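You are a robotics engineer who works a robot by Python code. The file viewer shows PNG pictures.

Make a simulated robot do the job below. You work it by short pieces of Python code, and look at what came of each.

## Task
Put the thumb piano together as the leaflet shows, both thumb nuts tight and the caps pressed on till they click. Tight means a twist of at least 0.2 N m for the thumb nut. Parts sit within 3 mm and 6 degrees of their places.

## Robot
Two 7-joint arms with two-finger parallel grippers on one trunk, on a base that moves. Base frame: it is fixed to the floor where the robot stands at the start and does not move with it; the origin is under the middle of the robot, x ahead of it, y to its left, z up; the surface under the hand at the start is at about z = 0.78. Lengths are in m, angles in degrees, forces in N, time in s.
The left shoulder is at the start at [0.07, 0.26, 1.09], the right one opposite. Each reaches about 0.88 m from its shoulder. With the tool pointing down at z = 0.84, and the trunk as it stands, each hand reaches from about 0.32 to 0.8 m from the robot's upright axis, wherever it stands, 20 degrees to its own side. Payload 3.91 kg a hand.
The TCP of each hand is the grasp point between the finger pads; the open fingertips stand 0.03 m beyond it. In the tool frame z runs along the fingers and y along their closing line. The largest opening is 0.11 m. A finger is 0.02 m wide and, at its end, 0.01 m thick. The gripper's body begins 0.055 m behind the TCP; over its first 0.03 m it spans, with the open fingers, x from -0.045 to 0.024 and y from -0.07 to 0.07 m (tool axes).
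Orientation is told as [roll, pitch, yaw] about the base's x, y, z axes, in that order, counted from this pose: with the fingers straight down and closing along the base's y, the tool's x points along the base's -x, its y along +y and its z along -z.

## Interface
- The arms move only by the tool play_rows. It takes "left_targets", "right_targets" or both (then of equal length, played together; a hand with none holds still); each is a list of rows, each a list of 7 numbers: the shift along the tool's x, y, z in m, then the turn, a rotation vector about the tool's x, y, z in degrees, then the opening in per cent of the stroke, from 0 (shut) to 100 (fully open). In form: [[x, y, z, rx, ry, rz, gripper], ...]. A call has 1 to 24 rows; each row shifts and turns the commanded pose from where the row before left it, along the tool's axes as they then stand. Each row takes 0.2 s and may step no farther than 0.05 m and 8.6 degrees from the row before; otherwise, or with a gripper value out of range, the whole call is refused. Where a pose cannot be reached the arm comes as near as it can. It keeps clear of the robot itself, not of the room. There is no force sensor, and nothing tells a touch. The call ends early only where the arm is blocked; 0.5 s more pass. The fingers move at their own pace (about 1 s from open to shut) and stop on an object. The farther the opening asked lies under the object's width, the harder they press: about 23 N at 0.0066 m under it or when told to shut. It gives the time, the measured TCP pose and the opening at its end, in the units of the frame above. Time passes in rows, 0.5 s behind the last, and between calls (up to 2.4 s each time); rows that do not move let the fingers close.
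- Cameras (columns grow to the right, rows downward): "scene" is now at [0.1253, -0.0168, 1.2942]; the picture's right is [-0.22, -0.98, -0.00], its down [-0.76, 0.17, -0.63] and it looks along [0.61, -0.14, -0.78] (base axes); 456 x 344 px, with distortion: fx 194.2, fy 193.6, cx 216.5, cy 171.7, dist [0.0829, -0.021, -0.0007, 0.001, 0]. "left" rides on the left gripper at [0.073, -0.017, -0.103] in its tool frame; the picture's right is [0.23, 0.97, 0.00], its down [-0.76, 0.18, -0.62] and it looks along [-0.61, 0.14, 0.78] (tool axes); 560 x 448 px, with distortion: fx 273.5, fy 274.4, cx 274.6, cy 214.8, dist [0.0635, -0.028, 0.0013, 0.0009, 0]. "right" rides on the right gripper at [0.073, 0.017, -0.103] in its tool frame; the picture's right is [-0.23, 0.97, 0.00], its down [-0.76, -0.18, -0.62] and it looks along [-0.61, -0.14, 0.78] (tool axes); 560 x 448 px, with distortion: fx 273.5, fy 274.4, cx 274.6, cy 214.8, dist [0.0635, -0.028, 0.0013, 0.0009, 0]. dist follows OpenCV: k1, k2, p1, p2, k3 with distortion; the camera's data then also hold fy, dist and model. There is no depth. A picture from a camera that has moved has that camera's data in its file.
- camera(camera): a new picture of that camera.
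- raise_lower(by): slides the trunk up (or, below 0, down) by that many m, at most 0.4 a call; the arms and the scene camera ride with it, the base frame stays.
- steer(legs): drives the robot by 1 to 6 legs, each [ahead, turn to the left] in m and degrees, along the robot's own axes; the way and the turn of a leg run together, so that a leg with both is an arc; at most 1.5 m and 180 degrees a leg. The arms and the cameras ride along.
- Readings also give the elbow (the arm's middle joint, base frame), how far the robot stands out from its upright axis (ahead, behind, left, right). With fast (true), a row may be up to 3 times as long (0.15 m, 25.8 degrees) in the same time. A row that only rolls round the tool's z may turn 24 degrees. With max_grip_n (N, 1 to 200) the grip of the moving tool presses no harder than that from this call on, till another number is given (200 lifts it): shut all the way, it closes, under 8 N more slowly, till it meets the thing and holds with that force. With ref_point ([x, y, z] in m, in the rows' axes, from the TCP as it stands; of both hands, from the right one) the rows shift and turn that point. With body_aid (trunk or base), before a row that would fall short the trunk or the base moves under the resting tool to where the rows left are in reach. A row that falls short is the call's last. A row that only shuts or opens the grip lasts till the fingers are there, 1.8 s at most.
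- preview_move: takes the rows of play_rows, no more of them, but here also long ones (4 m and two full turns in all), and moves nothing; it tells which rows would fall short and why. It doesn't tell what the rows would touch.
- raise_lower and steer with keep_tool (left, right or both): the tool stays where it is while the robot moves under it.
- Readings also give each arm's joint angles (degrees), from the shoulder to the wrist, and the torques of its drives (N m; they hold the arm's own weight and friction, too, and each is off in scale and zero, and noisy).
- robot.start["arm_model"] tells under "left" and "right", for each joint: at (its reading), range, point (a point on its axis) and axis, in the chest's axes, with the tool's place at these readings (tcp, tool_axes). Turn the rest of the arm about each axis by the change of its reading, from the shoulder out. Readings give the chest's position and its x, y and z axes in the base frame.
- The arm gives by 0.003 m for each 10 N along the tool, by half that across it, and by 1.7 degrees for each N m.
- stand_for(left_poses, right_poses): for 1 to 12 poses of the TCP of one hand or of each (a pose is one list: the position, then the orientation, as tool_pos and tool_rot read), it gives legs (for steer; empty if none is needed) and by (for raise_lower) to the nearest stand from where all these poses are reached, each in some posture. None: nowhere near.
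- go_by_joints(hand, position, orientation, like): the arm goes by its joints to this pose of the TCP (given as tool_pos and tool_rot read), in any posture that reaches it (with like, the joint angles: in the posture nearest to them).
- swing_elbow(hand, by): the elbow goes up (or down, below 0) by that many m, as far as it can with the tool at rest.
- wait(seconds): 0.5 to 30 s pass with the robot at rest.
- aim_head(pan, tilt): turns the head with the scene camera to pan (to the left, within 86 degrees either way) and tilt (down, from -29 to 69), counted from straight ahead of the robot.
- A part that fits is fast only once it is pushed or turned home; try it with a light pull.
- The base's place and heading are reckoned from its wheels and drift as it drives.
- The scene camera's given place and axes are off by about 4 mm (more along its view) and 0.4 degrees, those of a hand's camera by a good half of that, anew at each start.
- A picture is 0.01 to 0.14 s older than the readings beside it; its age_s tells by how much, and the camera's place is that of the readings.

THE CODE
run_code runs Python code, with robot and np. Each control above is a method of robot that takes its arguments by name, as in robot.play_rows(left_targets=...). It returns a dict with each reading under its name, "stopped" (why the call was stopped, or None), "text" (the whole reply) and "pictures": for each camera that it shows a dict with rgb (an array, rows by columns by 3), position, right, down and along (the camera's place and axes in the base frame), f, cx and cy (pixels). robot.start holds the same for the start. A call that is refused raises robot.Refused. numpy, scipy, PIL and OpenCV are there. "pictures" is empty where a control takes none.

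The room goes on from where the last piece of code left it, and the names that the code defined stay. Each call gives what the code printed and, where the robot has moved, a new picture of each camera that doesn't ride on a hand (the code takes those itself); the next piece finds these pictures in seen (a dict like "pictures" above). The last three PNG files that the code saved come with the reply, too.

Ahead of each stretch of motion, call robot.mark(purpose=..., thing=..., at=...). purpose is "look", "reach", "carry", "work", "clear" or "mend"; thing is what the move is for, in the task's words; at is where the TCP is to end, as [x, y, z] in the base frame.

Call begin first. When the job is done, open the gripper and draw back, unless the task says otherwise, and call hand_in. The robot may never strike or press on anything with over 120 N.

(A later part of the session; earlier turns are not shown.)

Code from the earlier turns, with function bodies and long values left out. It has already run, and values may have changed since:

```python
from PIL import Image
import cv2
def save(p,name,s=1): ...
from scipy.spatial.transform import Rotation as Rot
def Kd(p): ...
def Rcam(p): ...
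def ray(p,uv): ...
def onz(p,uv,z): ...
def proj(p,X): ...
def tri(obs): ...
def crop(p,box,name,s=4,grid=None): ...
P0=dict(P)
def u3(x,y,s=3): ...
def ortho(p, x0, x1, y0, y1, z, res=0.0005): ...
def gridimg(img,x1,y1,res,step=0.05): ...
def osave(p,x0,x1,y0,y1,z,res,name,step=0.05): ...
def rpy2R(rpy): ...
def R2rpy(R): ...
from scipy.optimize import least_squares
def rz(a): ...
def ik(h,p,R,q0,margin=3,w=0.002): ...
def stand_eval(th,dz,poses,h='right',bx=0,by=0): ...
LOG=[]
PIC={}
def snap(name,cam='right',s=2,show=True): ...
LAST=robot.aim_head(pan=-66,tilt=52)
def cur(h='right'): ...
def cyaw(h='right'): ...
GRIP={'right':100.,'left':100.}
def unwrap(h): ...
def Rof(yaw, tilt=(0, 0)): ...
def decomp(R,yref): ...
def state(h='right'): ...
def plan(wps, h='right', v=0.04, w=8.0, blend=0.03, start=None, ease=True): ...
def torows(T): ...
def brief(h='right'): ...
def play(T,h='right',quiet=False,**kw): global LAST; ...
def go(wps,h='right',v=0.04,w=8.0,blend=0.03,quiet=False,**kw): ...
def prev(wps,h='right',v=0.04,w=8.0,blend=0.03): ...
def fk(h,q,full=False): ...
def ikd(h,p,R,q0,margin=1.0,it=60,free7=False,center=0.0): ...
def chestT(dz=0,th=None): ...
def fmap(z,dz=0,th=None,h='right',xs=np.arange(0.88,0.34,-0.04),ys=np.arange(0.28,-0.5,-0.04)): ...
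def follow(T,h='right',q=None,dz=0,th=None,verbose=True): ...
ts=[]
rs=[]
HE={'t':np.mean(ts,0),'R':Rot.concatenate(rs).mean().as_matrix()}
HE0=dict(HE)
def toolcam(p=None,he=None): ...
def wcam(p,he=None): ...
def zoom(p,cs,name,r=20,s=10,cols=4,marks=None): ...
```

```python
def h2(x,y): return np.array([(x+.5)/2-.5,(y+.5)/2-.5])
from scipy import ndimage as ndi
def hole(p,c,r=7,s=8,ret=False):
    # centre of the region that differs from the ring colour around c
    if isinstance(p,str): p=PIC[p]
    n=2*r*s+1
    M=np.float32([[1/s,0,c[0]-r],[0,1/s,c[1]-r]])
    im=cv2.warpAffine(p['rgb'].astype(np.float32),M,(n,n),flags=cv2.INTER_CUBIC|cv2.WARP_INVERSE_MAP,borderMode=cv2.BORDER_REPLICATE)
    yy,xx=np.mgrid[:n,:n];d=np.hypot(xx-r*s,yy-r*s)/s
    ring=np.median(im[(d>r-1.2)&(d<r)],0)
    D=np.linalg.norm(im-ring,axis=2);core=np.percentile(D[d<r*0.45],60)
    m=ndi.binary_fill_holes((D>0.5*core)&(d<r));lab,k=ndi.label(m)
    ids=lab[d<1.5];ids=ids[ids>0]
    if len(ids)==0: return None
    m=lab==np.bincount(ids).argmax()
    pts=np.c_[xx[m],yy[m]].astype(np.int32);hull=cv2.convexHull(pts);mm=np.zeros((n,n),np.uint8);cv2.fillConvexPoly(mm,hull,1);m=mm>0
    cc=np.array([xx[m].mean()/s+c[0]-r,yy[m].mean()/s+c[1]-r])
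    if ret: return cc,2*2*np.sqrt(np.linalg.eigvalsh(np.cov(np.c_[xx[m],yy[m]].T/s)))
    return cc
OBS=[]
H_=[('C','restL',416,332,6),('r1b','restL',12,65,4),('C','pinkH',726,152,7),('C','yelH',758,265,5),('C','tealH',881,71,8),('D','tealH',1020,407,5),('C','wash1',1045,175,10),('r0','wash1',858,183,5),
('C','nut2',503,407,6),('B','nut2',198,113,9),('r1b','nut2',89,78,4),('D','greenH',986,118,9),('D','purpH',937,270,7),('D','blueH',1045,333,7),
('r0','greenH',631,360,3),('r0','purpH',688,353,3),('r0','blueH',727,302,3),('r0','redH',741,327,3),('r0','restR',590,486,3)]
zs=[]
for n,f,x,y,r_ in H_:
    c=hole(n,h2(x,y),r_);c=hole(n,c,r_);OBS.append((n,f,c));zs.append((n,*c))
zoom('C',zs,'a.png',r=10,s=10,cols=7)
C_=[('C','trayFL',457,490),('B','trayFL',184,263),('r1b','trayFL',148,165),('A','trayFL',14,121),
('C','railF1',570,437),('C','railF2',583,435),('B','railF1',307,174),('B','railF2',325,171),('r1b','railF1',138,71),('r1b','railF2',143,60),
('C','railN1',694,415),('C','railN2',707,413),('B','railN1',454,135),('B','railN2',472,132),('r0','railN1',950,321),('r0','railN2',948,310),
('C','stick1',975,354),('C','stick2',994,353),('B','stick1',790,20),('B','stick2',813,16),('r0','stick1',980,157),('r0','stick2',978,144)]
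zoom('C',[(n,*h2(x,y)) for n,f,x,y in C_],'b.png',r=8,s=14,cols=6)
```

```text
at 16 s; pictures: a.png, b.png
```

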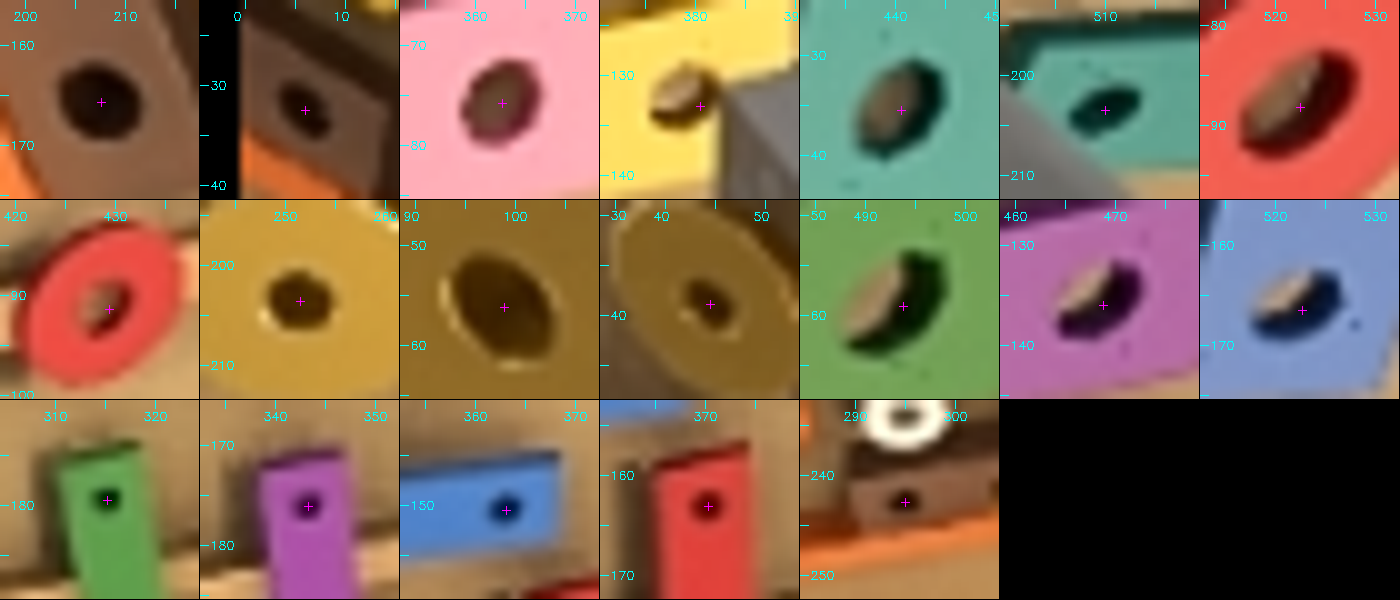

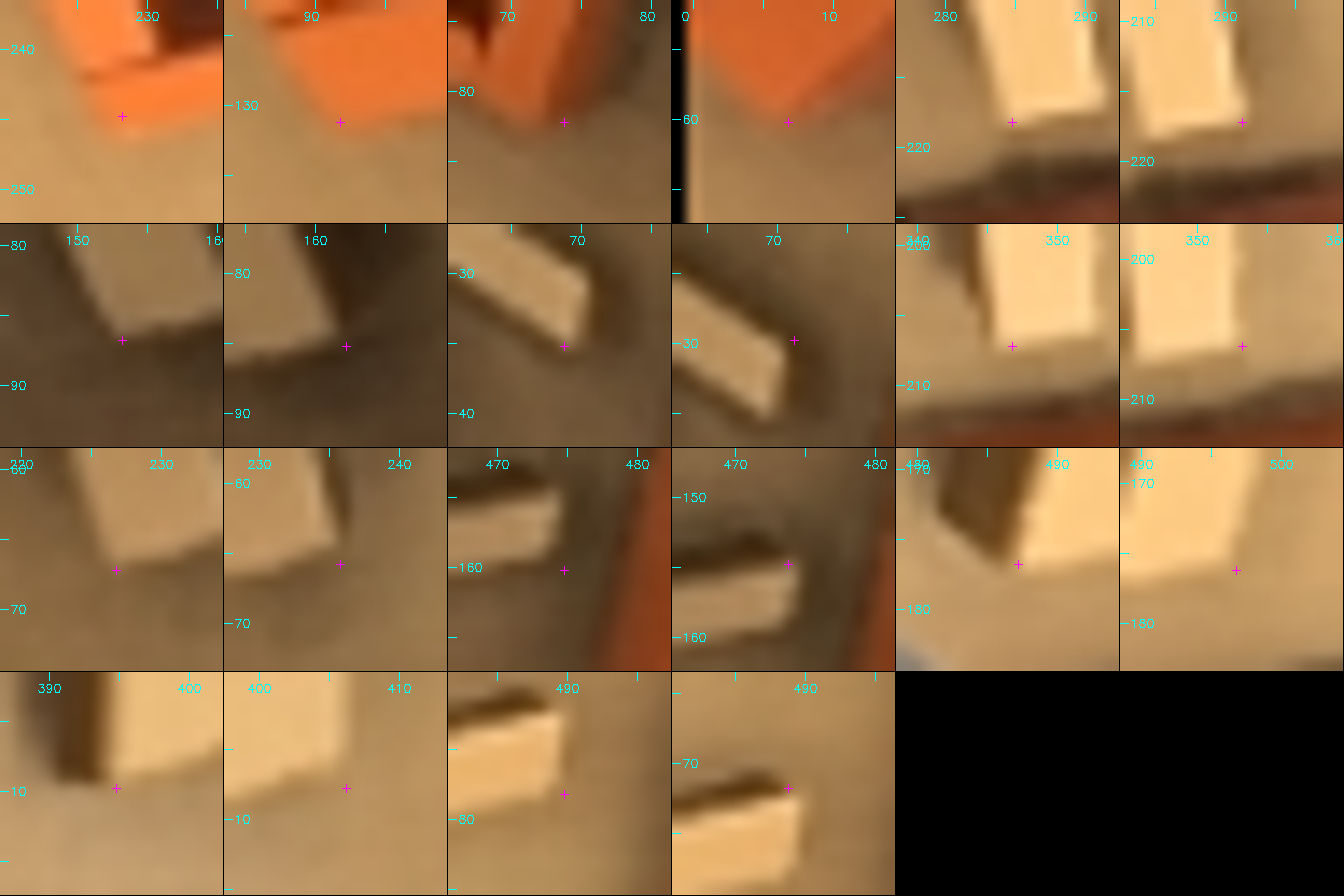

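```python
corr={('C','yelH'):(-1.6,-.9),('C','wash1'):(-.2,-.3),('r0','wash1'):(-.4,-.1),('B','nut2'):(-.3,0),('D','greenH'):(-.8,-.3),('D','purpH'):(-.4,-.5),('D','blueH'):(-.5,-.5),('C','tealH'):(-.2,-.1),('C','nut2'):(-.2,.1)}
OBS=[(n,f,c+np.array(corr.get((n,f),(0,0)))) for n,f,c in OBS]
dd=[(-.6,1.9),(-.2,1.1),(-1.9,.4),(-.7,-.1),(-.6,.3),(.35,-.1),(-.4,-.15),(-.4,-.65),(.7,.2),(-.6,.65),(-1.2,.2),(-.35,.1),(-.4,-.15),(0,-1.3),(-1.15,-1.3),(.85,-.1),(-.6,.4),(-.35,-.4),(-.65,-.4),(-.3,-1.65),(-.5,-.5),(.85,.35)]
for (n,f,x,y),d in zip(C_,dd): OBS.append((n,f,h2(x,y)+d))
for n,f,c in [('A','pBR',(221.0,18.6)),('B','pBR',(326.1,166.3)),('A','pBL',(329.6,230.2)),('r1b','pBL',(282.8,108.5)),('A','pFL',(381.4,208.9)),('r1b','pFL',(306.5,72.9))]: OBS.append((n,f,np.array(c)))
FING=[((0.01,1,0.03),0.1102,(382.3,131.0)),((-0.01,1,0.03),0.1102,(382.0,166.6)),((0.01,-1,0.03),0.1102,(169.6,177.2)),((-0.01,-1,0.03),0.1102,(185.2,205.6))]
def fastproj(pos,R,X):
    Xc=(X-pos)@R;x=Xc[...,0]/Xc[...,2];y=Xc[...,1]/Xc[...,2];r2=x*x+y*y;k=1+0.0635*r2-0.028*r2*r2;p1,p2=0.0013,0.0009
    return np.stack([273.5*(x*k+2*p1*x*y+p2*(r2+2*x*x))+274.6,274.4*(y*k+p1*(r2+2*y*y)+2*p2*x*y)+214.8],-1)
def BA(OBS,fing=True,sp=0.0003,sr=0.07,verbose=True,loose={'r0':(0.003,0.3)},sf=0.7):
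    from collections import Counter
    cnt=Counter(f for n,f,c in OBS);O=[o for o in OBS if cnt[o[1]]>1]
    F=sorted({f for n,f,c in O});N=sorted({n for n,f,c in O})
    X0=np.array([tri([(wcam(n),c) for n,g,c in O if g==f])[0] for f in F])
    RT={n:rpy2R(PIC[n]['tr']) for n in N}
    idx={n:([F.index(f) for m,f,c in O if m==n],np.array([c for m,f,c in O if m==n])) for n in N}
    def unpack(x):
        return dict(t=HE0['t']+x[:3]/1000,R=Rot.from_rotvec(x[3:6],degrees=True).as_matrix()@HE0['R']),x[6:6+6*len(N)].reshape(-1,6),X0+x[6+6*len(N):].reshape(-1,3)/1000
    def res(x):
        he,D,X=unpack(x);out=[];pri=[x[:3]/3,x[3:6]/0.3]
        for i,n in enumerate(N):
            Rt=cv2.Rodrigues(np.radians(D[i,3:]))[0]@RT[n];pos=PIC[n]['tp']+D[i,:3]/1000+Rt@he['t']
            out.append((fastproj(pos,Rt@he['R'],X[idx[n][0]])-idx[n][1]).ravel()/0.35)
            a,b=loose.get(n,(sp,sr));pri+=[D[i,:3]/1000/a,D[i,3:]/b]
        if fing:
            for (a,s,z),w,c in FING: pri.append((fastproj(he['t'],he['R'],np.array([a,s*w/2,z]))-c)/sf)
        return np.concatenate(out+pri)
    s=least_squares(res,np.zeros(6+6*len(N)+3*len(F)),loss='soft_l1',f_scale=2)
    he,D,X=unpack(s.x);cov=np.linalg.inv(s.jac.T@s.jac)
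    if verbose:
        print('HE',s.x[:6].round(2),'sd',np.sqrt(np.diag(cov))[:6].round(2));k=0
        for i,n in enumerate(N):
            m=len(idx[n][0]);r_=s.fun[k:k+2*m].reshape(-1,2)*.35;k+=2*m;print(n,D[i].round(2),'rms',r_.std().round(2),[(F[j],e.round(1)) for j,e in zip(idx[n][0],r_) if np.abs(e).max()>0.8])
        print('fing',[(fastproj(he['t'],he['R'],np.array([a,s_*w/2,z]))-c).round(1) for (a,s_,z),w,c in FING])
    return he,dict(zip(F,X)),dict(zip(N,D))
he,PT,DD=BA(OBS,fing=False)
for k,v in PT.items(): print(k,v)
he2,PT2,DD2=BA(OBS,fing=True)
for k,v in PT2.items(): print(k,v)
```

```text
HE [-1.04  0.99 -0.06 -0.24  0.04  0.15] sd [1.82 1.63 3.   0.16 0.16 0.1 ]
A [ 0.13 -0.15  0.09 -0.03 -0.03 -0.04] rms 0.06 []
B [-0.2  -0.13  0.07 -0.02  0.04  0.  ] rms 0.11 []
C [ 0.03  0.04 -0.16 -0.01 -0.02 -0.02] rms 0.1 []
D [ 0.05  0.1   0.02  0.01 -0.   -0.02] rms 0.02 []
r0 [-2.77 -3.9   0.62 -0.04  0.15 -0.08] rms 0.2 []
r1b [ 0.    0.16 -0.03  0.06 -0.    0.08] rms 0.1 []
fing [array([-5.2, -1.7]), array([-5.1, -1.6]), array([ 1.1, -2.3]), array([ 1.2, -1.9])]
blueH [ 0.6566 -0.2581  0.8028]
greenH [ 0.6917 -0.3364  0.8008]
nut2 [ 0.8022 -0.1177  0.7989]
pBL [0.6578 0.2227 0.8295]
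pBR [ 0.6556 -0.0082  0.827 ]
pFL [0.5951 0.2194 0.8301]
purpH [ 0.6962 -0.2905  0.8006]
railF1 [ 0.7764 -0.0905  0.7957]
railF2 [ 0.7688 -0.0904  0.7958]
railN1 [ 0.7162 -0.0904  0.7959]
railN2 [ 0.709  -0.0903  0.7958]
restL [ 0.8268 -0.1648  0.7997]
stick1 [ 0.5959 -0.0955  0.7958]
stick2 [ 0.5888 -0.0956  0.7962]
tealH [ 0.6475 -0.2141  0.7927]
trayFL [ 0.842  -0.0703  0.8002]
wash1 [ 0.5927 -0.1704  0.8005]
HE [-1.96 -0.36  4.12 -0.31  0.05  0.11] sd [0.41 0.45 0.48 0.13 0.13 0.09]
A [ 0.1  -0.16  0.08 -0.03 -0.03 -0.05] rms 0.06 []
B [-0.2  -0.19  0.11 -0.03  0.04 -0.  ] rms 0.11 []
C [ 0.03  0.06 -0.15 -0.01 -0.03 -0.02] rms 0.11 []
D [ 0.08  0.12  0.    0.01 -0.01 -0.02] rms 0.02 []
r0 [-2.28 -2.35  0.43 -0.02  0.16 -0.09] rms 0.2 []
r1b [-0.01  0.19 -0.05  0.09  0.01  0.08] rms 0.1 []
fing [array([-0.1, -0.8]), array([-0.4,  0.3]), array([-0. , -0.1]), array([0.5, 0.8])]
blueH [ 0.6578 -0.2573  0.7988]
greenH [ 0.6928 -0.3355  0.7967]
nut2 [ 0.8032 -0.1169  0.7948]
pBL [0.6588 0.223  0.8256]
pBR [ 0.6567 -0.0075  0.8231]
pFL [0.5962 0.2197 0.8262]
purpH [ 0.6974 -0.2897  0.7965]
railF1 [ 0.7774 -0.0897  0.7917]
railF2 [ 0.7698 -0.0896  0.7918]
railN1 [ 0.7172 -0.0896  0.792 ]
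railN2 [ 0.71   -0.0895  0.7918]
restL [ 0.8278 -0.1638  0.7955]
stick1 [ 0.5971 -0.0947  0.7919]
stick2 [ 0.5899 -0.0948  0.7923]
tealH [ 0.6486 -0.2133  0.7886]
trayFL [ 0.8429 -0.0694  0.7961]
wash1 [ 0.5938 -0.1696  0.7966]
at 16 s; pictures: none, as the robot has not moved
```

```python
HE=he2;PT=PT2
osave(wcam('D'),0.775,0.855,-0.41,-0.19,0.7955,0.00016,'a.png',0.01)
osave(wcam('C'),0.775,0.855,-0.29,-0.07,0.7955,0.00016,'b.png',0.01)
zoom('D',[('D',247,47),('D',258,92),('D',268,130),('D',277,161),('D',290,212),('D',300,251),('C',148,38),('C',167,80),('C',183,116),('C',197,146),('C',208,166),('D',237,10)],'c.png',r=14,s=12,cols=4)
```

```text
at 16 s; pictures: a.png, b.png, c.png
```

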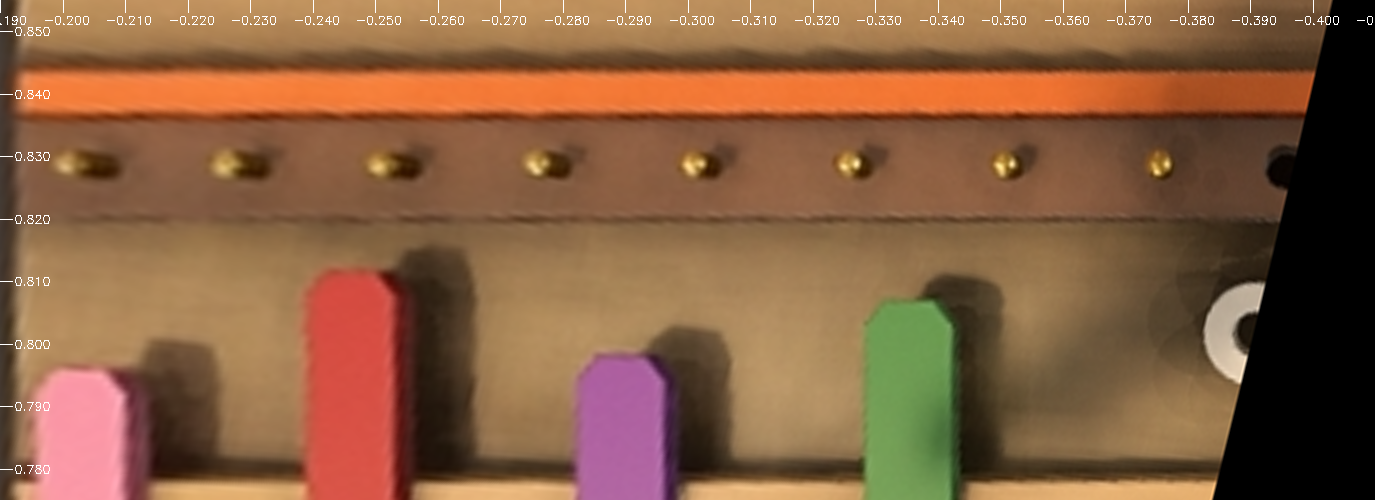

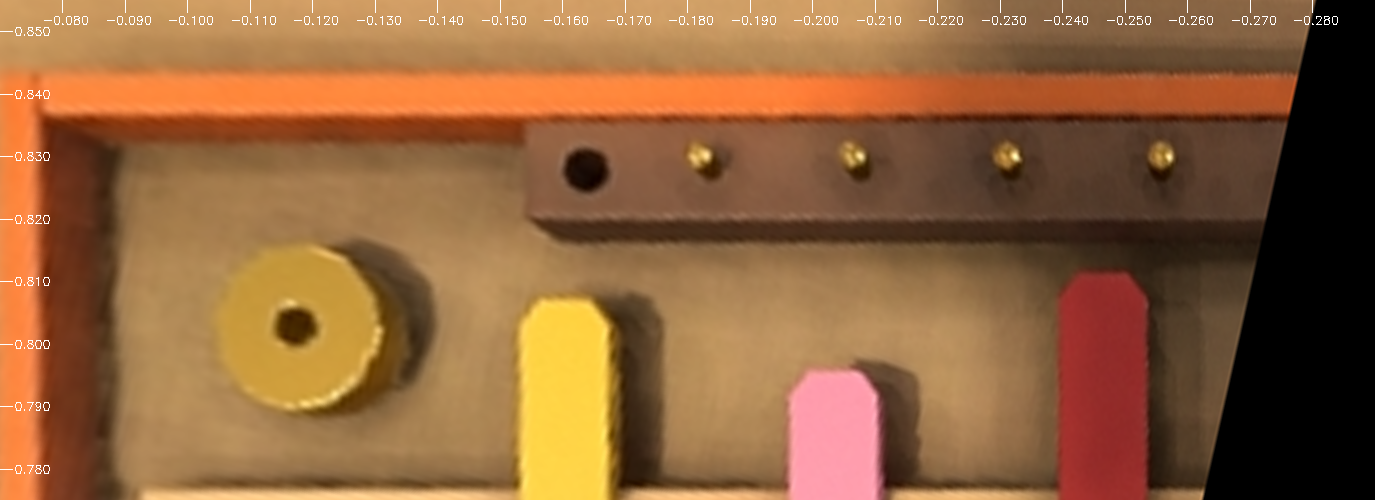

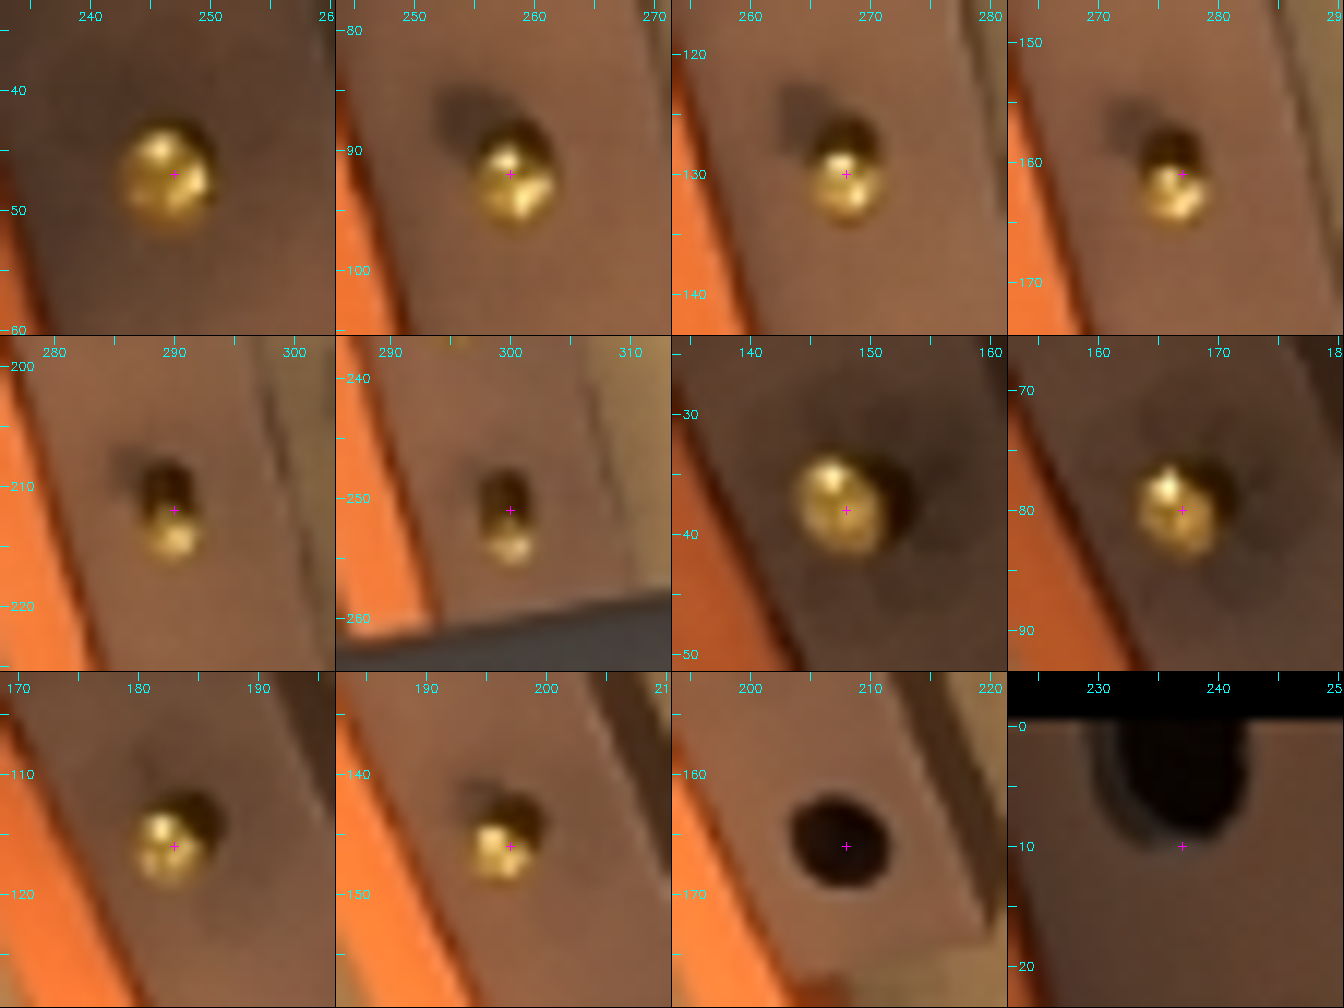

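```python
prev([[0.828,-0.2797,0.85,180,0,0],[0.828,-0.2797,0.826]])
robot.mark(purpose='reach',thing='back rest',at=[0.828,-0.28,0.826])
go([[0.828,-0.2797,0.848,180,0,0]]);snap('E')
```

```text
13 every row is in reach
t 18.5 pos [0.8293, -0.2805, 0.8478] rot [0.3, 0.0, -179.6] w 0.1102 q [93.4, 77.1, -125.3, 41.6, -68.2, 23.6, -71.3] elb [0.5937, -0.2592, 1.1742] chestz 1.1866 tq [8.88, -2.34, 4.93, -2.7, -0.13, 0.18, 0.14]
at 18 s; pictures: scene, E.png
```

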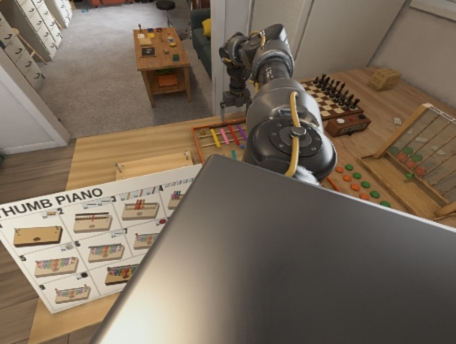

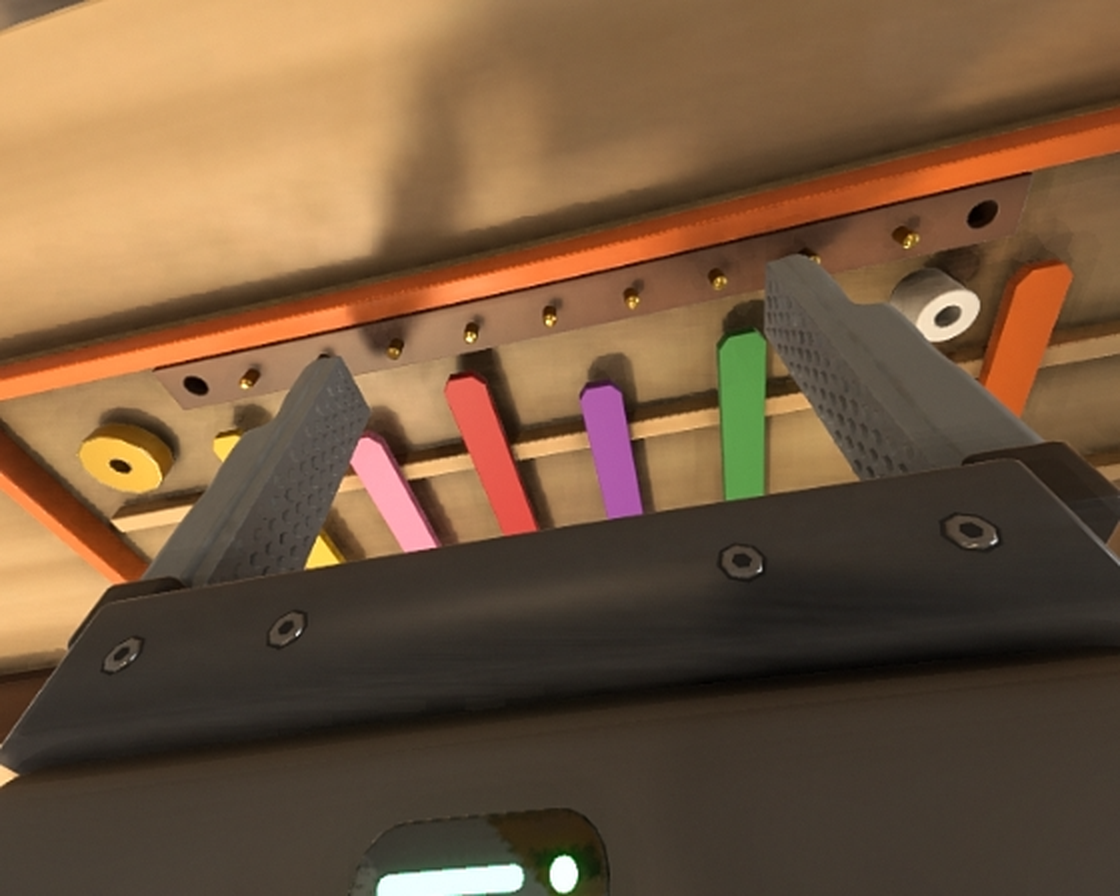

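```python
zs=[]
for n,f,x,y,r_ in [('E','restL',195,385,9),('E','restR',982,214,11),('E','nut2',120,466,8),('E','sp2',947,316,9)]:
    c=hole(n,h2(x,y),r_);c=hole(n,c,r_);OBS.append((n,f,c));zs.append((n,*c))
OBS.append(('D','restR',np.array([235.6,3.0])))
OBS.append(('r0','sp2',np.array([295.0,234.1])))
zoom('E',zs+[('D',235.6,3.0),('r0',295,234.1)],'a.png',r=12,s=12,cols=3)
he2,PT2,DD2=BA(OBS,fing=False)
he2,PT2,DD2=BA(OBS,fing=True)
for k,v in PT2.items(): print(k,v)
```

```text
HE [-1.76 -0.99  0.02 -0.28 -0.01  0.14] sd [0.54 0.54 3.   0.12 0.13 0.1 ]
A [ 0.13 -0.17  0.1  -0.04 -0.04 -0.04] rms 0.06 []
B [-0.18 -0.25  0.15 -0.03  0.04 -0.01] rms 0.12 []
C [-0.04  0.15 -0.14 -0.   -0.03  0.  ] rms 0.12 []
D [ 0.13  0.03  0.03  0.   -0.01 -0.01] rms 0.03 []
E [-0.05  0.03 -0.08 -0.    0.   -0.02] rms 0.07 []
r0 [-1.94 -1.63  0.74 -0.01  0.14 -0.08] rms 0.18 []
r1b [ 0.02  0.21 -0.05  0.1  -0.    0.09] rms 0.1 []
fing [array([-1.2, -4.3]), array([-1.4, -3.7]), array([ 3.6, -4.2]), array([ 3.6, -3.6])]
HE [-1.94 -0.36  4.13 -0.25  0.04  0.13] sd [0.39 0.41 0.46 0.11 0.13 0.09]
A [ 0.11 -0.16  0.08 -0.03 -0.03 -0.05] rms 0.06 []
B [-0.17 -0.24  0.1  -0.03  0.04 -0.01] rms 0.11 []
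C [ 0.03  0.09 -0.13 -0.   -0.03 -0.  ] rms 0.11 []
D [ 0.31 -0.13  0.07 -0.01 -0.02 -0.  ] rms 0.07 []
E [-0.23  0.26 -0.06  0.02  0.01 -0.04] rms 0.09 []
r0 [-2.44 -2.27  1.26 -0.03  0.12 -0.07] rms 0.18 []
r1b [-0.01  0.22 -0.07  0.11  0.01  0.09] rms 0.1 []
fing [array([ 0.2, -0.8]), array([-0. ,  0.3]), array([ 0.3, -0.2]), array([0.8, 0.7])]
blueH [ 0.6582 -0.2576  0.7986]
greenH [ 0.6934 -0.3358  0.7967]
nut2 [ 0.8033 -0.117   0.7952]
pBL [0.6592 0.2229 0.8257]
pBR [ 0.657  -0.0076  0.8232]
pFL [0.5965 0.2195 0.8262]
purpH [ 0.6979 -0.29    0.7965]
railF1 [ 0.7776 -0.0898  0.792 ]
railF2 [ 0.77   -0.0897  0.792 ]
railN1 [ 0.7175 -0.0897  0.7921]
railN2 [ 0.7103 -0.0896  0.792 ]
restL [ 0.828  -0.1639  0.7959]
restR [ 0.829  -0.3957  0.797 ]
sp2 [ 0.8025 -0.3909  0.8009]
stick1 [ 0.5973 -0.0947  0.7917]
stick2 [ 0.5902 -0.0948  0.7922]
tealH [ 0.6486 -0.2131  0.788 ]
trayFL [ 0.8431 -0.0696  0.7964]
wash1 [ 0.5942 -0.1696  0.7965]
at 18 s; pictures: a.png
```

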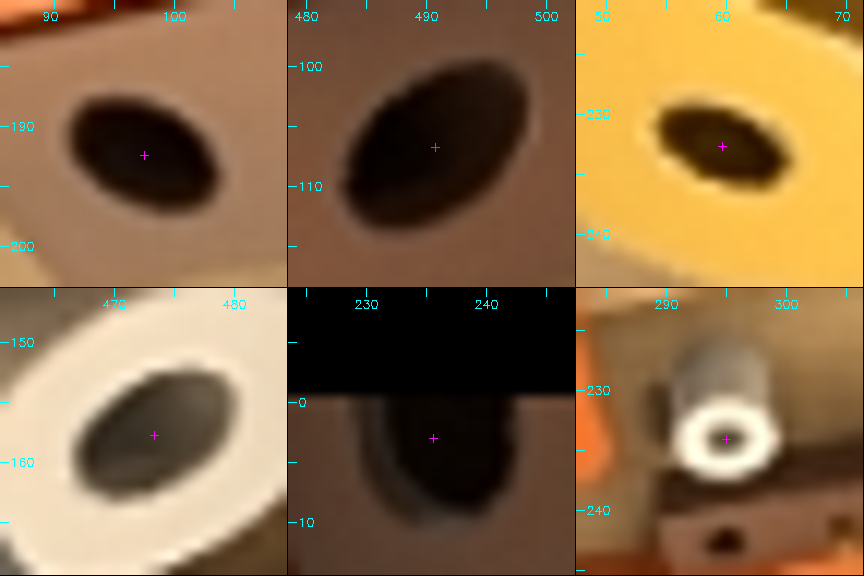

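```python
HE=he2;PT=PT2
def grip(pc,h='right',n=0,quiet=False,**kw):
    global LAST
    LAST=robot.play_rows(**{h+'_targets':[[0,0,0,0,0,0,float(pc)]]*(1+n)},**kw);GRIP[h]=float(pc);LOG.append((h,None,LAST['text']))
    if not quiet: brief(h)
go([[0.8285,-0.2798,0.8268,180.25,0,0]],v=0.012)
p=snap('F')
print(onz(wcam('F'),[hole('F',proj(wcam('F'),PT[k]),12) for k in ['restL','restR']],0.796))
```

```text
t 19.4 pos [0.8281, -0.2786, 0.828] rot [-0.1, 0.3, 179.8] w 0.1102 q [88.5, 76.9, -124.2, 42.5, -63.7, 25.1, -67.9] elb [0.5953, -0.2575, 1.1663] chestz 1.188 tq [8.17, -1.08, 5.56, -1.61, -0.84, 0.83, 0.08]  
[[ 0.8288 -0.1643  0.796 ]
 [ 0.8288 -0.396   0.796 ]]
at 19 s; pictures: scene, F.png
```

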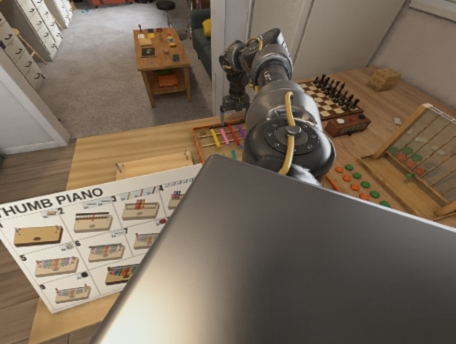

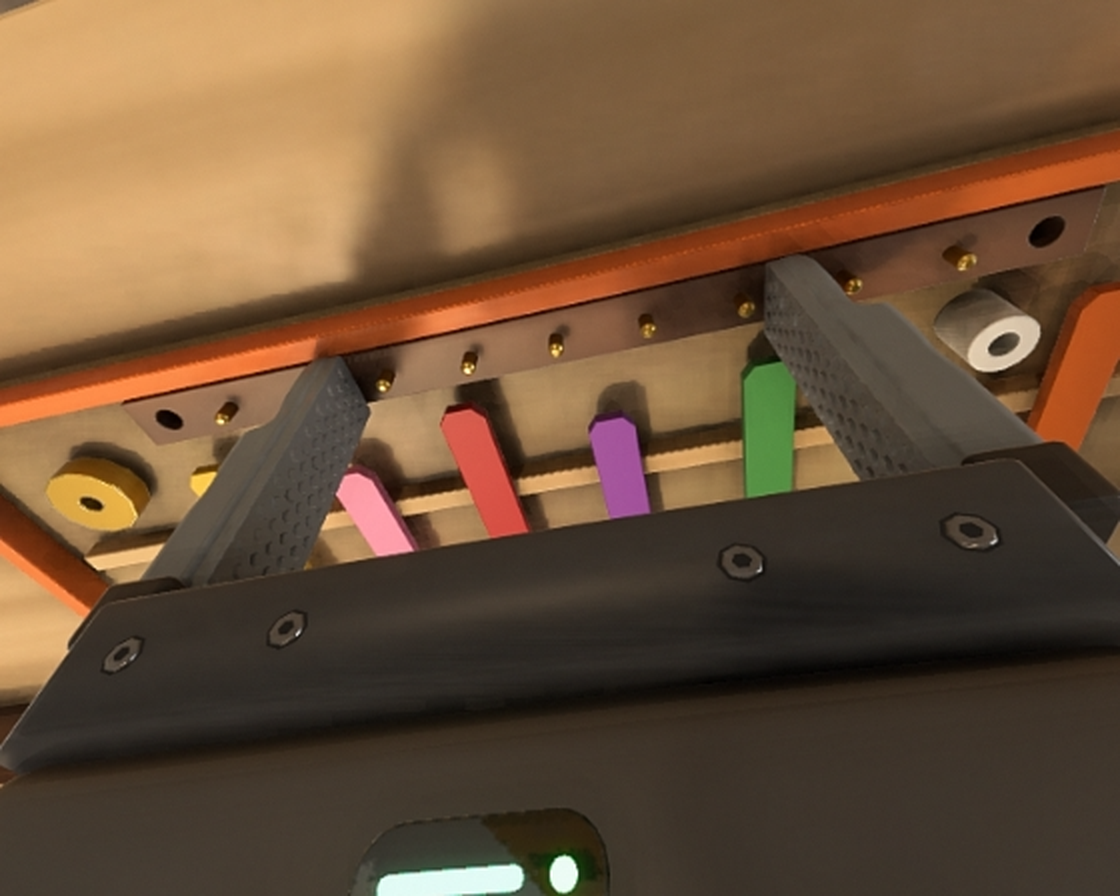

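```python
def rel(d,h='right',dyaw=0,tilt=(0,0),op=None,v=0.012,**kw):
    s=state(h);t=s.copy();t[:3]+=d;t[3]+=dyaw;t[4:6]+=tilt
    if op is not None: t[6]=op
    return go([list(t)],h,v=v,**kw)
rel([0.0004,-0.0012,0.0008],dyaw=0.2)
robot.mark(purpose='reach',thing='back rest',at=[0.8285,-0.28,0.828])
grip(84)
p=snap('G')
```

```text
t 19.7 pos [0.8282, -0.2789, 0.8281] rot [-0.1, 0.2, 179.8] w 0.1098 q [88.6, 76.9, -124.2, 42.4, -63.8, 25.2, -68.0] elb [0.5933, -0.2598, 1.1661] chestz 1.1879 tq [8.05, -0.9, 5.06, -2.9, 0.14, 0.26, 0.06]  
t 20.3 pos [0.8284, -0.2795, 0.828] rot [0.0, -0.1, -179.6] w 0.099 q [88.2, 76.2, -124.8, 41.1, -64.0, 26.4, -68.9] elb [0.5952, -0.2548, 1.1655] chestz 1.1879 tq [8.63, -0.46, 5.11, -2.83, 0.01, 0.06, 0.12]
at 20 s; pictures: scene, G.png
```

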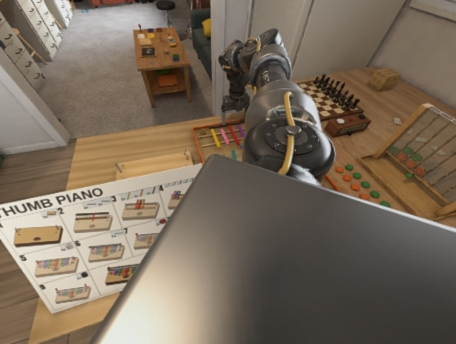

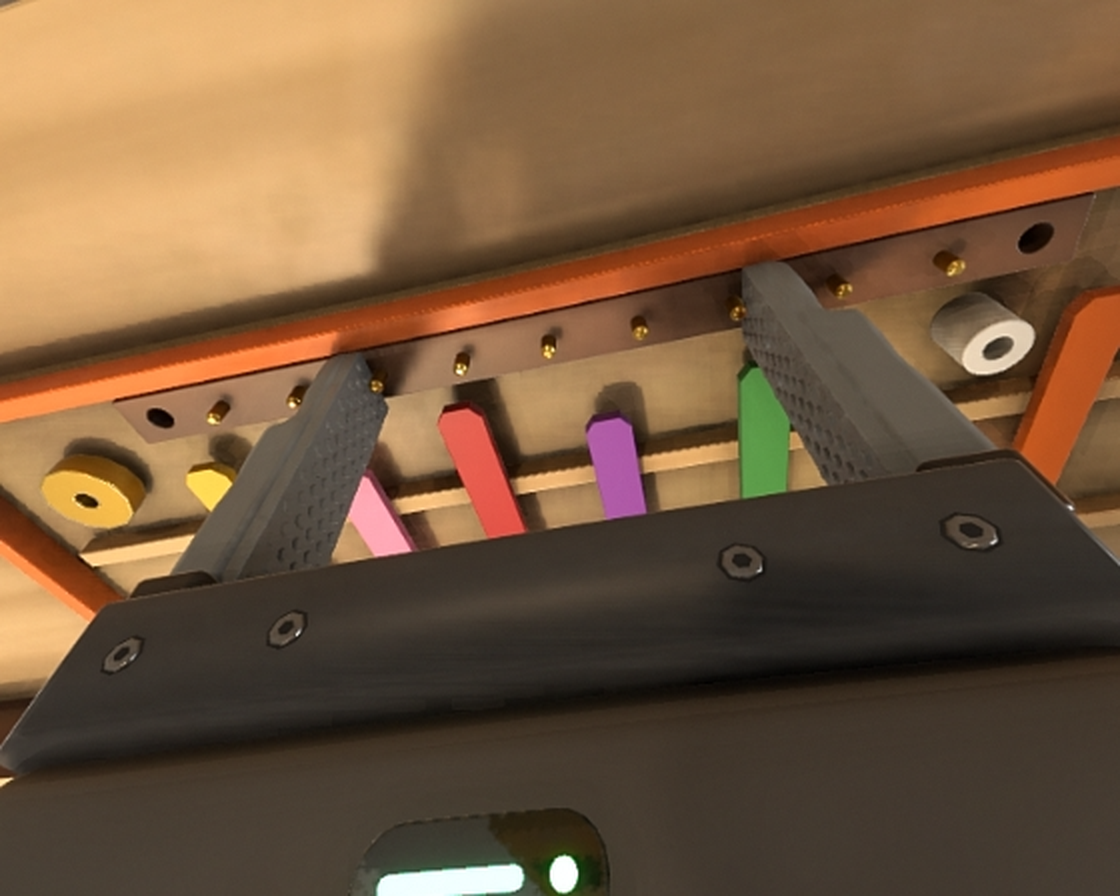

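```python
prev([[0.828,-0.28,0.865,180.2,0,0],[0.72,0.02,0.895],[0.658,0.108,0.897]])
robot.mark(purpose='carry',thing='back rest',at=[0.658,0.108,0.864])
go([[0.8275,-0.2795,0.862,180.2,0,0]],v=0.015)
p=snap('H')
```

```text
13 every row is in reach
t 21.5 pos [0.8279, -0.28, 0.8621] rot [-0.4, -0.1, 180.0] w 0.0988 q [96.5, 78.2, -124.1, 41.7, -71.5, 21.7, -73.0] elb [0.5909, -0.2652, 1.1801] chestz 1.1878 tq [8.98, -3.92, 6.26, -2.57, -0.19, 0.27, 0.05]
at 22 s; pictures: scene, H.png
```

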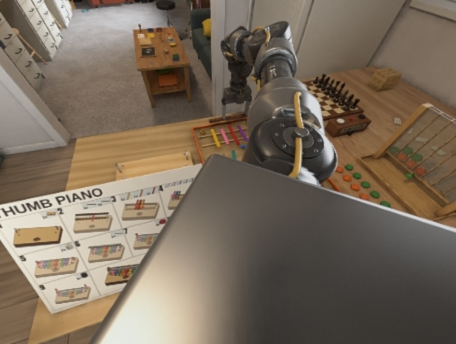

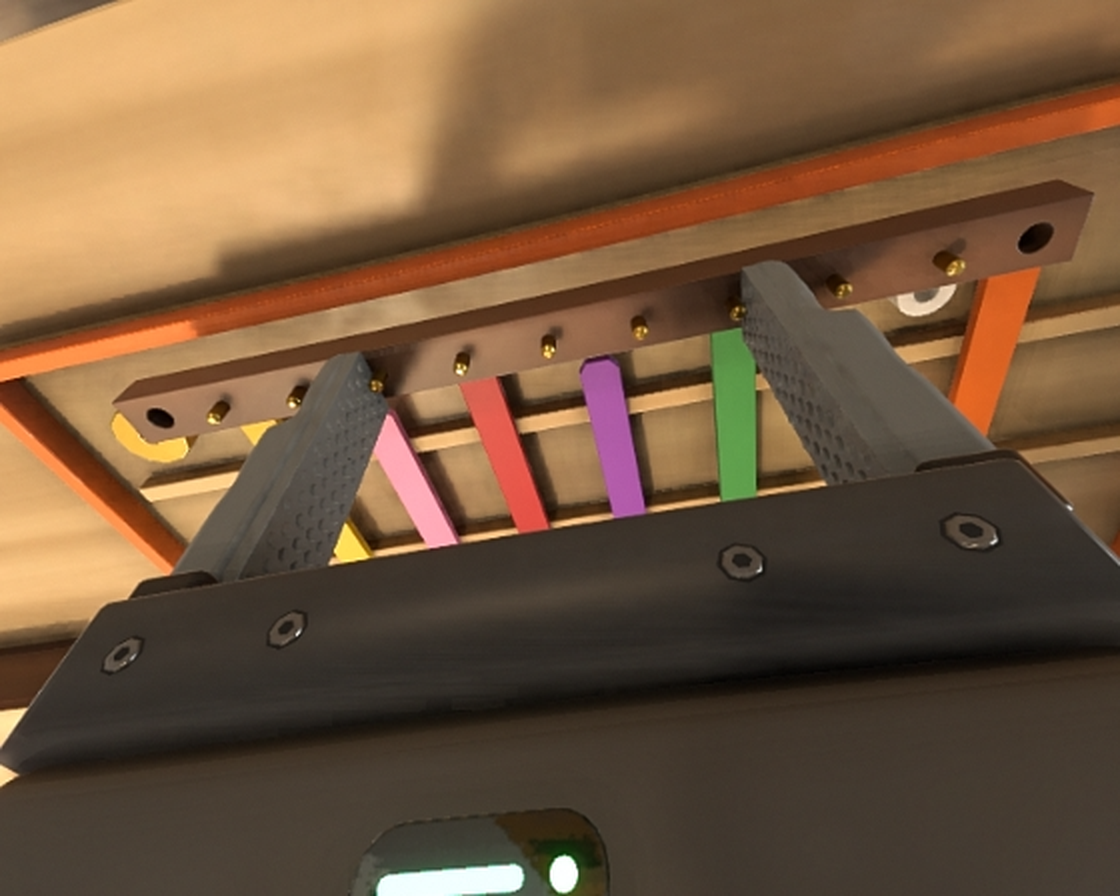

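```python
go([[0.79,-0.19,0.89,180,0,0],[0.71,0.04,0.90],[0.658,0.1077,0.90,179.5]],v=0.035,blend=0.05)
p=snap('I')
```

```text
t 24.9 pos [0.6565, 0.1069, 0.8963] rot [0.2, 0.0, 179.4] w 0.0988 q [103.9, 54.4, -117.9, 98.0, -72.7, 5.7, 3.4] elb [0.6218, -0.1149, 1.2303] chestz 1.1873 tq [16.67, -3.82, 10.26, -1.23, -0.19, 0.31, 0.08]
at 25 s; pictures: scene, I.png
```

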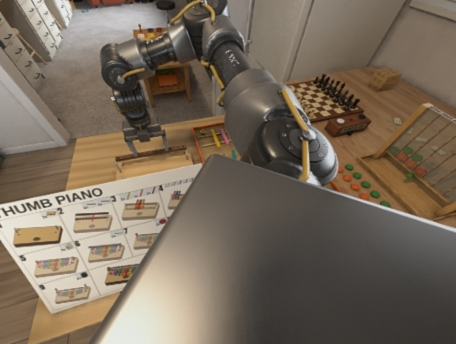

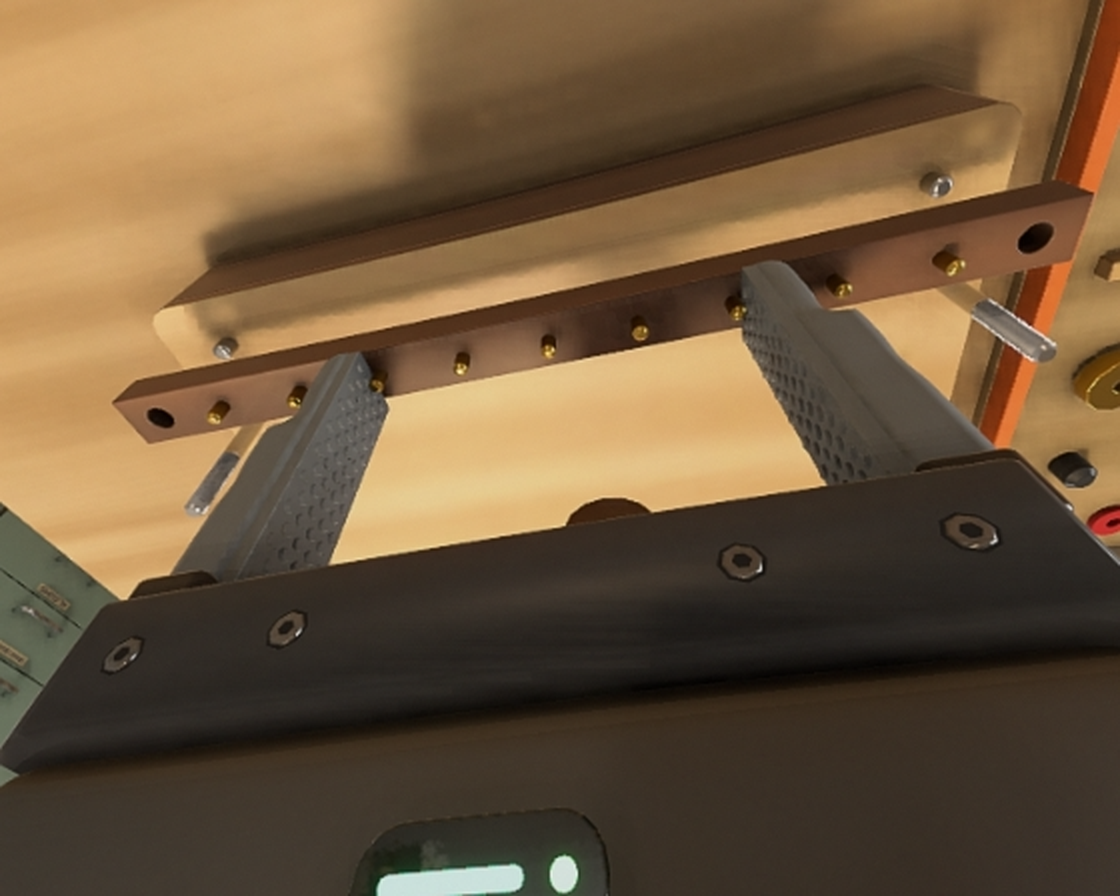

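```python
zoom('I',[('I',468,92),('I',112,174),('I',521,174),('I',97,254),('A',221,19),('B',326,167),('A',330,231),('B',383,186)],'a.png',r=12,s=14,cols=4)
tc=toolcam()
hl=hole('I',h2(160,418),10);hr=hole('I',h2(1035,237),13)
def ontool(uv,z,p=None): 
    v=ray(toolcam(),uv);t=(z-HE['t'][2])/v[:,2];return np.squeeze(HE['t']+v*t[:,None])
for z in [0.031,0.032,0.033]:
    a=ontool([hl,hr],z);print(z,a,np.linalg.norm(a[0]-a[1]))
```

```text
0.031 [[ 0.0018 -0.115   0.031 ]
 [ 0.0004  0.1147  0.031 ]] 0.22972936796347965
0.032 [[ 0.0013 -0.116   0.032 ]
 [-0.0002  0.1155  0.032 ]] 0.23150870469048096
0.033 [[ 0.0007 -0.1171  0.033 ]
 [-0.0007  0.1162  0.033 ]] 0.2332880414174823
at 25 s; pictures: a.png
```

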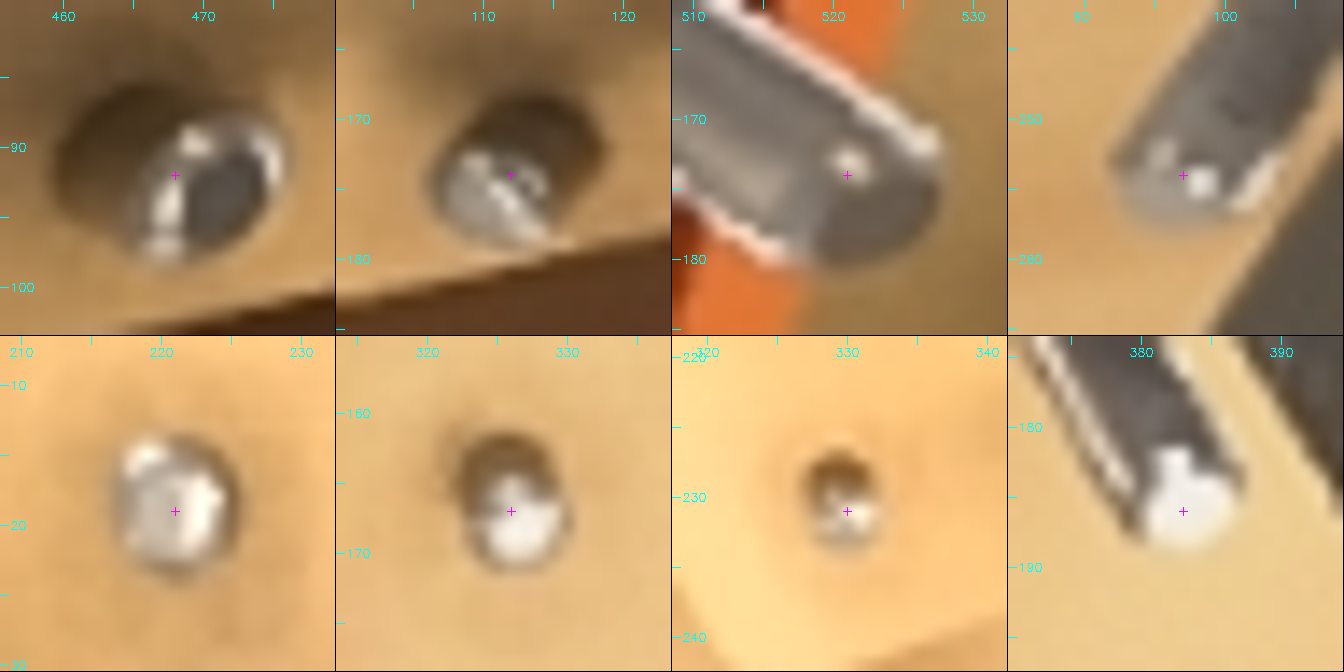

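```python
OBS=[o for o in OBS if o[1] not in ('pBR','pBL')]
for n,f,c in [('I','pBR',(471.6,93.8)),('I','pBL',(109.1,176.3)),('A','pBR',(220.3,19.1)),('B','pBR',(326.5,168.5)),('A','pBL',(329.9,232.0)),('r1b','pBL',(282.9,108.9)),('I','stR',(523.0,177.2)),('B','stR',(383.3,186.1)),('I','stL',(95.7,256.0)),('r1b','stL',(300.2,105.0))]: OBS.append((n,f,np.array(c)))
he2,PT2,DD2=BA(OBS)
for k in ['pBR','pBL','stR','stL','pFL']: print(k,PT2[k])
print(np.linalg.norm(PT2['pBR']-PT2['pBL']))
HE=he2;PT=PT2
for z in [0.825,0.826,0.827]:
    a=onz(wcam('I'),[(471.6,93.8),(109.1,176.3)],z);print(a,np.linalg.norm(a[0]-a[1]))
a=ontool([hl,hr],0.0322);print(a,np.linalg.norm(a[0]-a[1]))
zoom('r1b',[(300.2,105.0)],'a.png',r=14,s=14)
```

```text
HE [-1.91 -0.55  3.88 -0.27  0.11  0.06] sd [0.38 0.38 0.42 0.1  0.11 0.07]
A [ 0.09 -0.35 -0.04 -0.06 -0.01 -0.04] rms 0.06 []
B [-0.28 -0.23  0.15 -0.03  0.05 -0.02] rms 0.13 []
C [ 0.04  0.12 -0.06  0.   -0.03  0.  ] rms 0.11 []
D [ 0.35 -0.1   0.05 -0.01 -0.02 -0.01] rms 0.07 []
E [-0.27  0.22 -0.06  0.01  0.01 -0.03] rms 0.09 []
I [ 0.11  0.12  0.01  0.01 -0.    0.01] rms 0.1 []
r0 [-2.11 -2.74  1.33 -0.04  0.09 -0.08] rms 0.18 []
r1b [-0.01  0.2  -0.06  0.11  0.    0.09] rms 0.13 []
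fing [array([ 0.2, -0.6]), array([-0.1,  0.4]), array([ 0.6, -0.2]), array([1. , 0.7])]
pBR [ 0.6568 -0.0081  0.8277]
pBL [0.6592 0.2232 0.8275]
stR [ 0.627  -0.0135  0.873 ]
stL [0.6288 0.2298 0.8722]
pFL [0.5961 0.2193 0.8257]
0.231312195843126
[[ 0.6554 -0.0099  0.825 ]
 [ 0.6582  0.225   0.825 ]] 0.23495070413308217
[[ 0.6558 -0.0094  0.826 ]
 [ 0.6586  0.2242  0.826 ]] 0.23356639288151113
[[ 0.6563 -0.0088  0.827 ]
 [ 0.659   0.2234  0.827 ]] 0.2321820816299401
[[ 0.0011 -0.1164  0.0322]
 [-0.0001  0.1158  0.0322]] 0.23216146034747936
at 25 s; pictures: a.png
```

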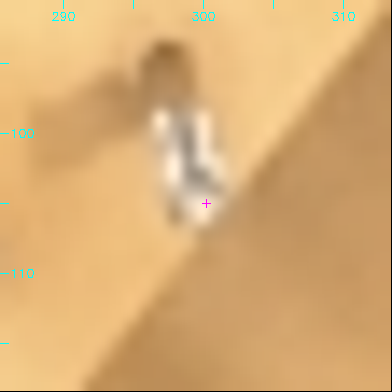

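```python
def fine(t,h='right',v=0.012,w=4,pad=1,quiet=False,**kw):
    T=plan([list(t)],h,v,w)
    T=np.vstack([T]+[T[-1:]]*pad)
    ok=play(T,h,quiet,**kw)
    if not quiet:
        s=state(h);print('   err',((s[:3]-T[-1,:3])*1000).round(1),(s[3:6]-T[-1,3:6]).round(2))
    return ok
fine([0.6573,0.1071,0.875,179.68,0,0])
p=snap('J')
```

```text
t 25.8 pos [0.6587, 0.108, 0.8752] rot [-0.1, 0.1, 179.9] w 0.0988 q [101.0, 54.3, -118.1, 96.8, -70.1, 4.0, 2.1] elb [0.6236, -0.1111, 1.217] chestz 1.1873 tq [16.67, -3.57, 10.39, -0.19, -0.11, 0.06, 0.19]  
   err [1.4 0.9 0.2] [ 0.22  0.1  -0.1 ]
at 26 s; pictures: scene, J.png
```

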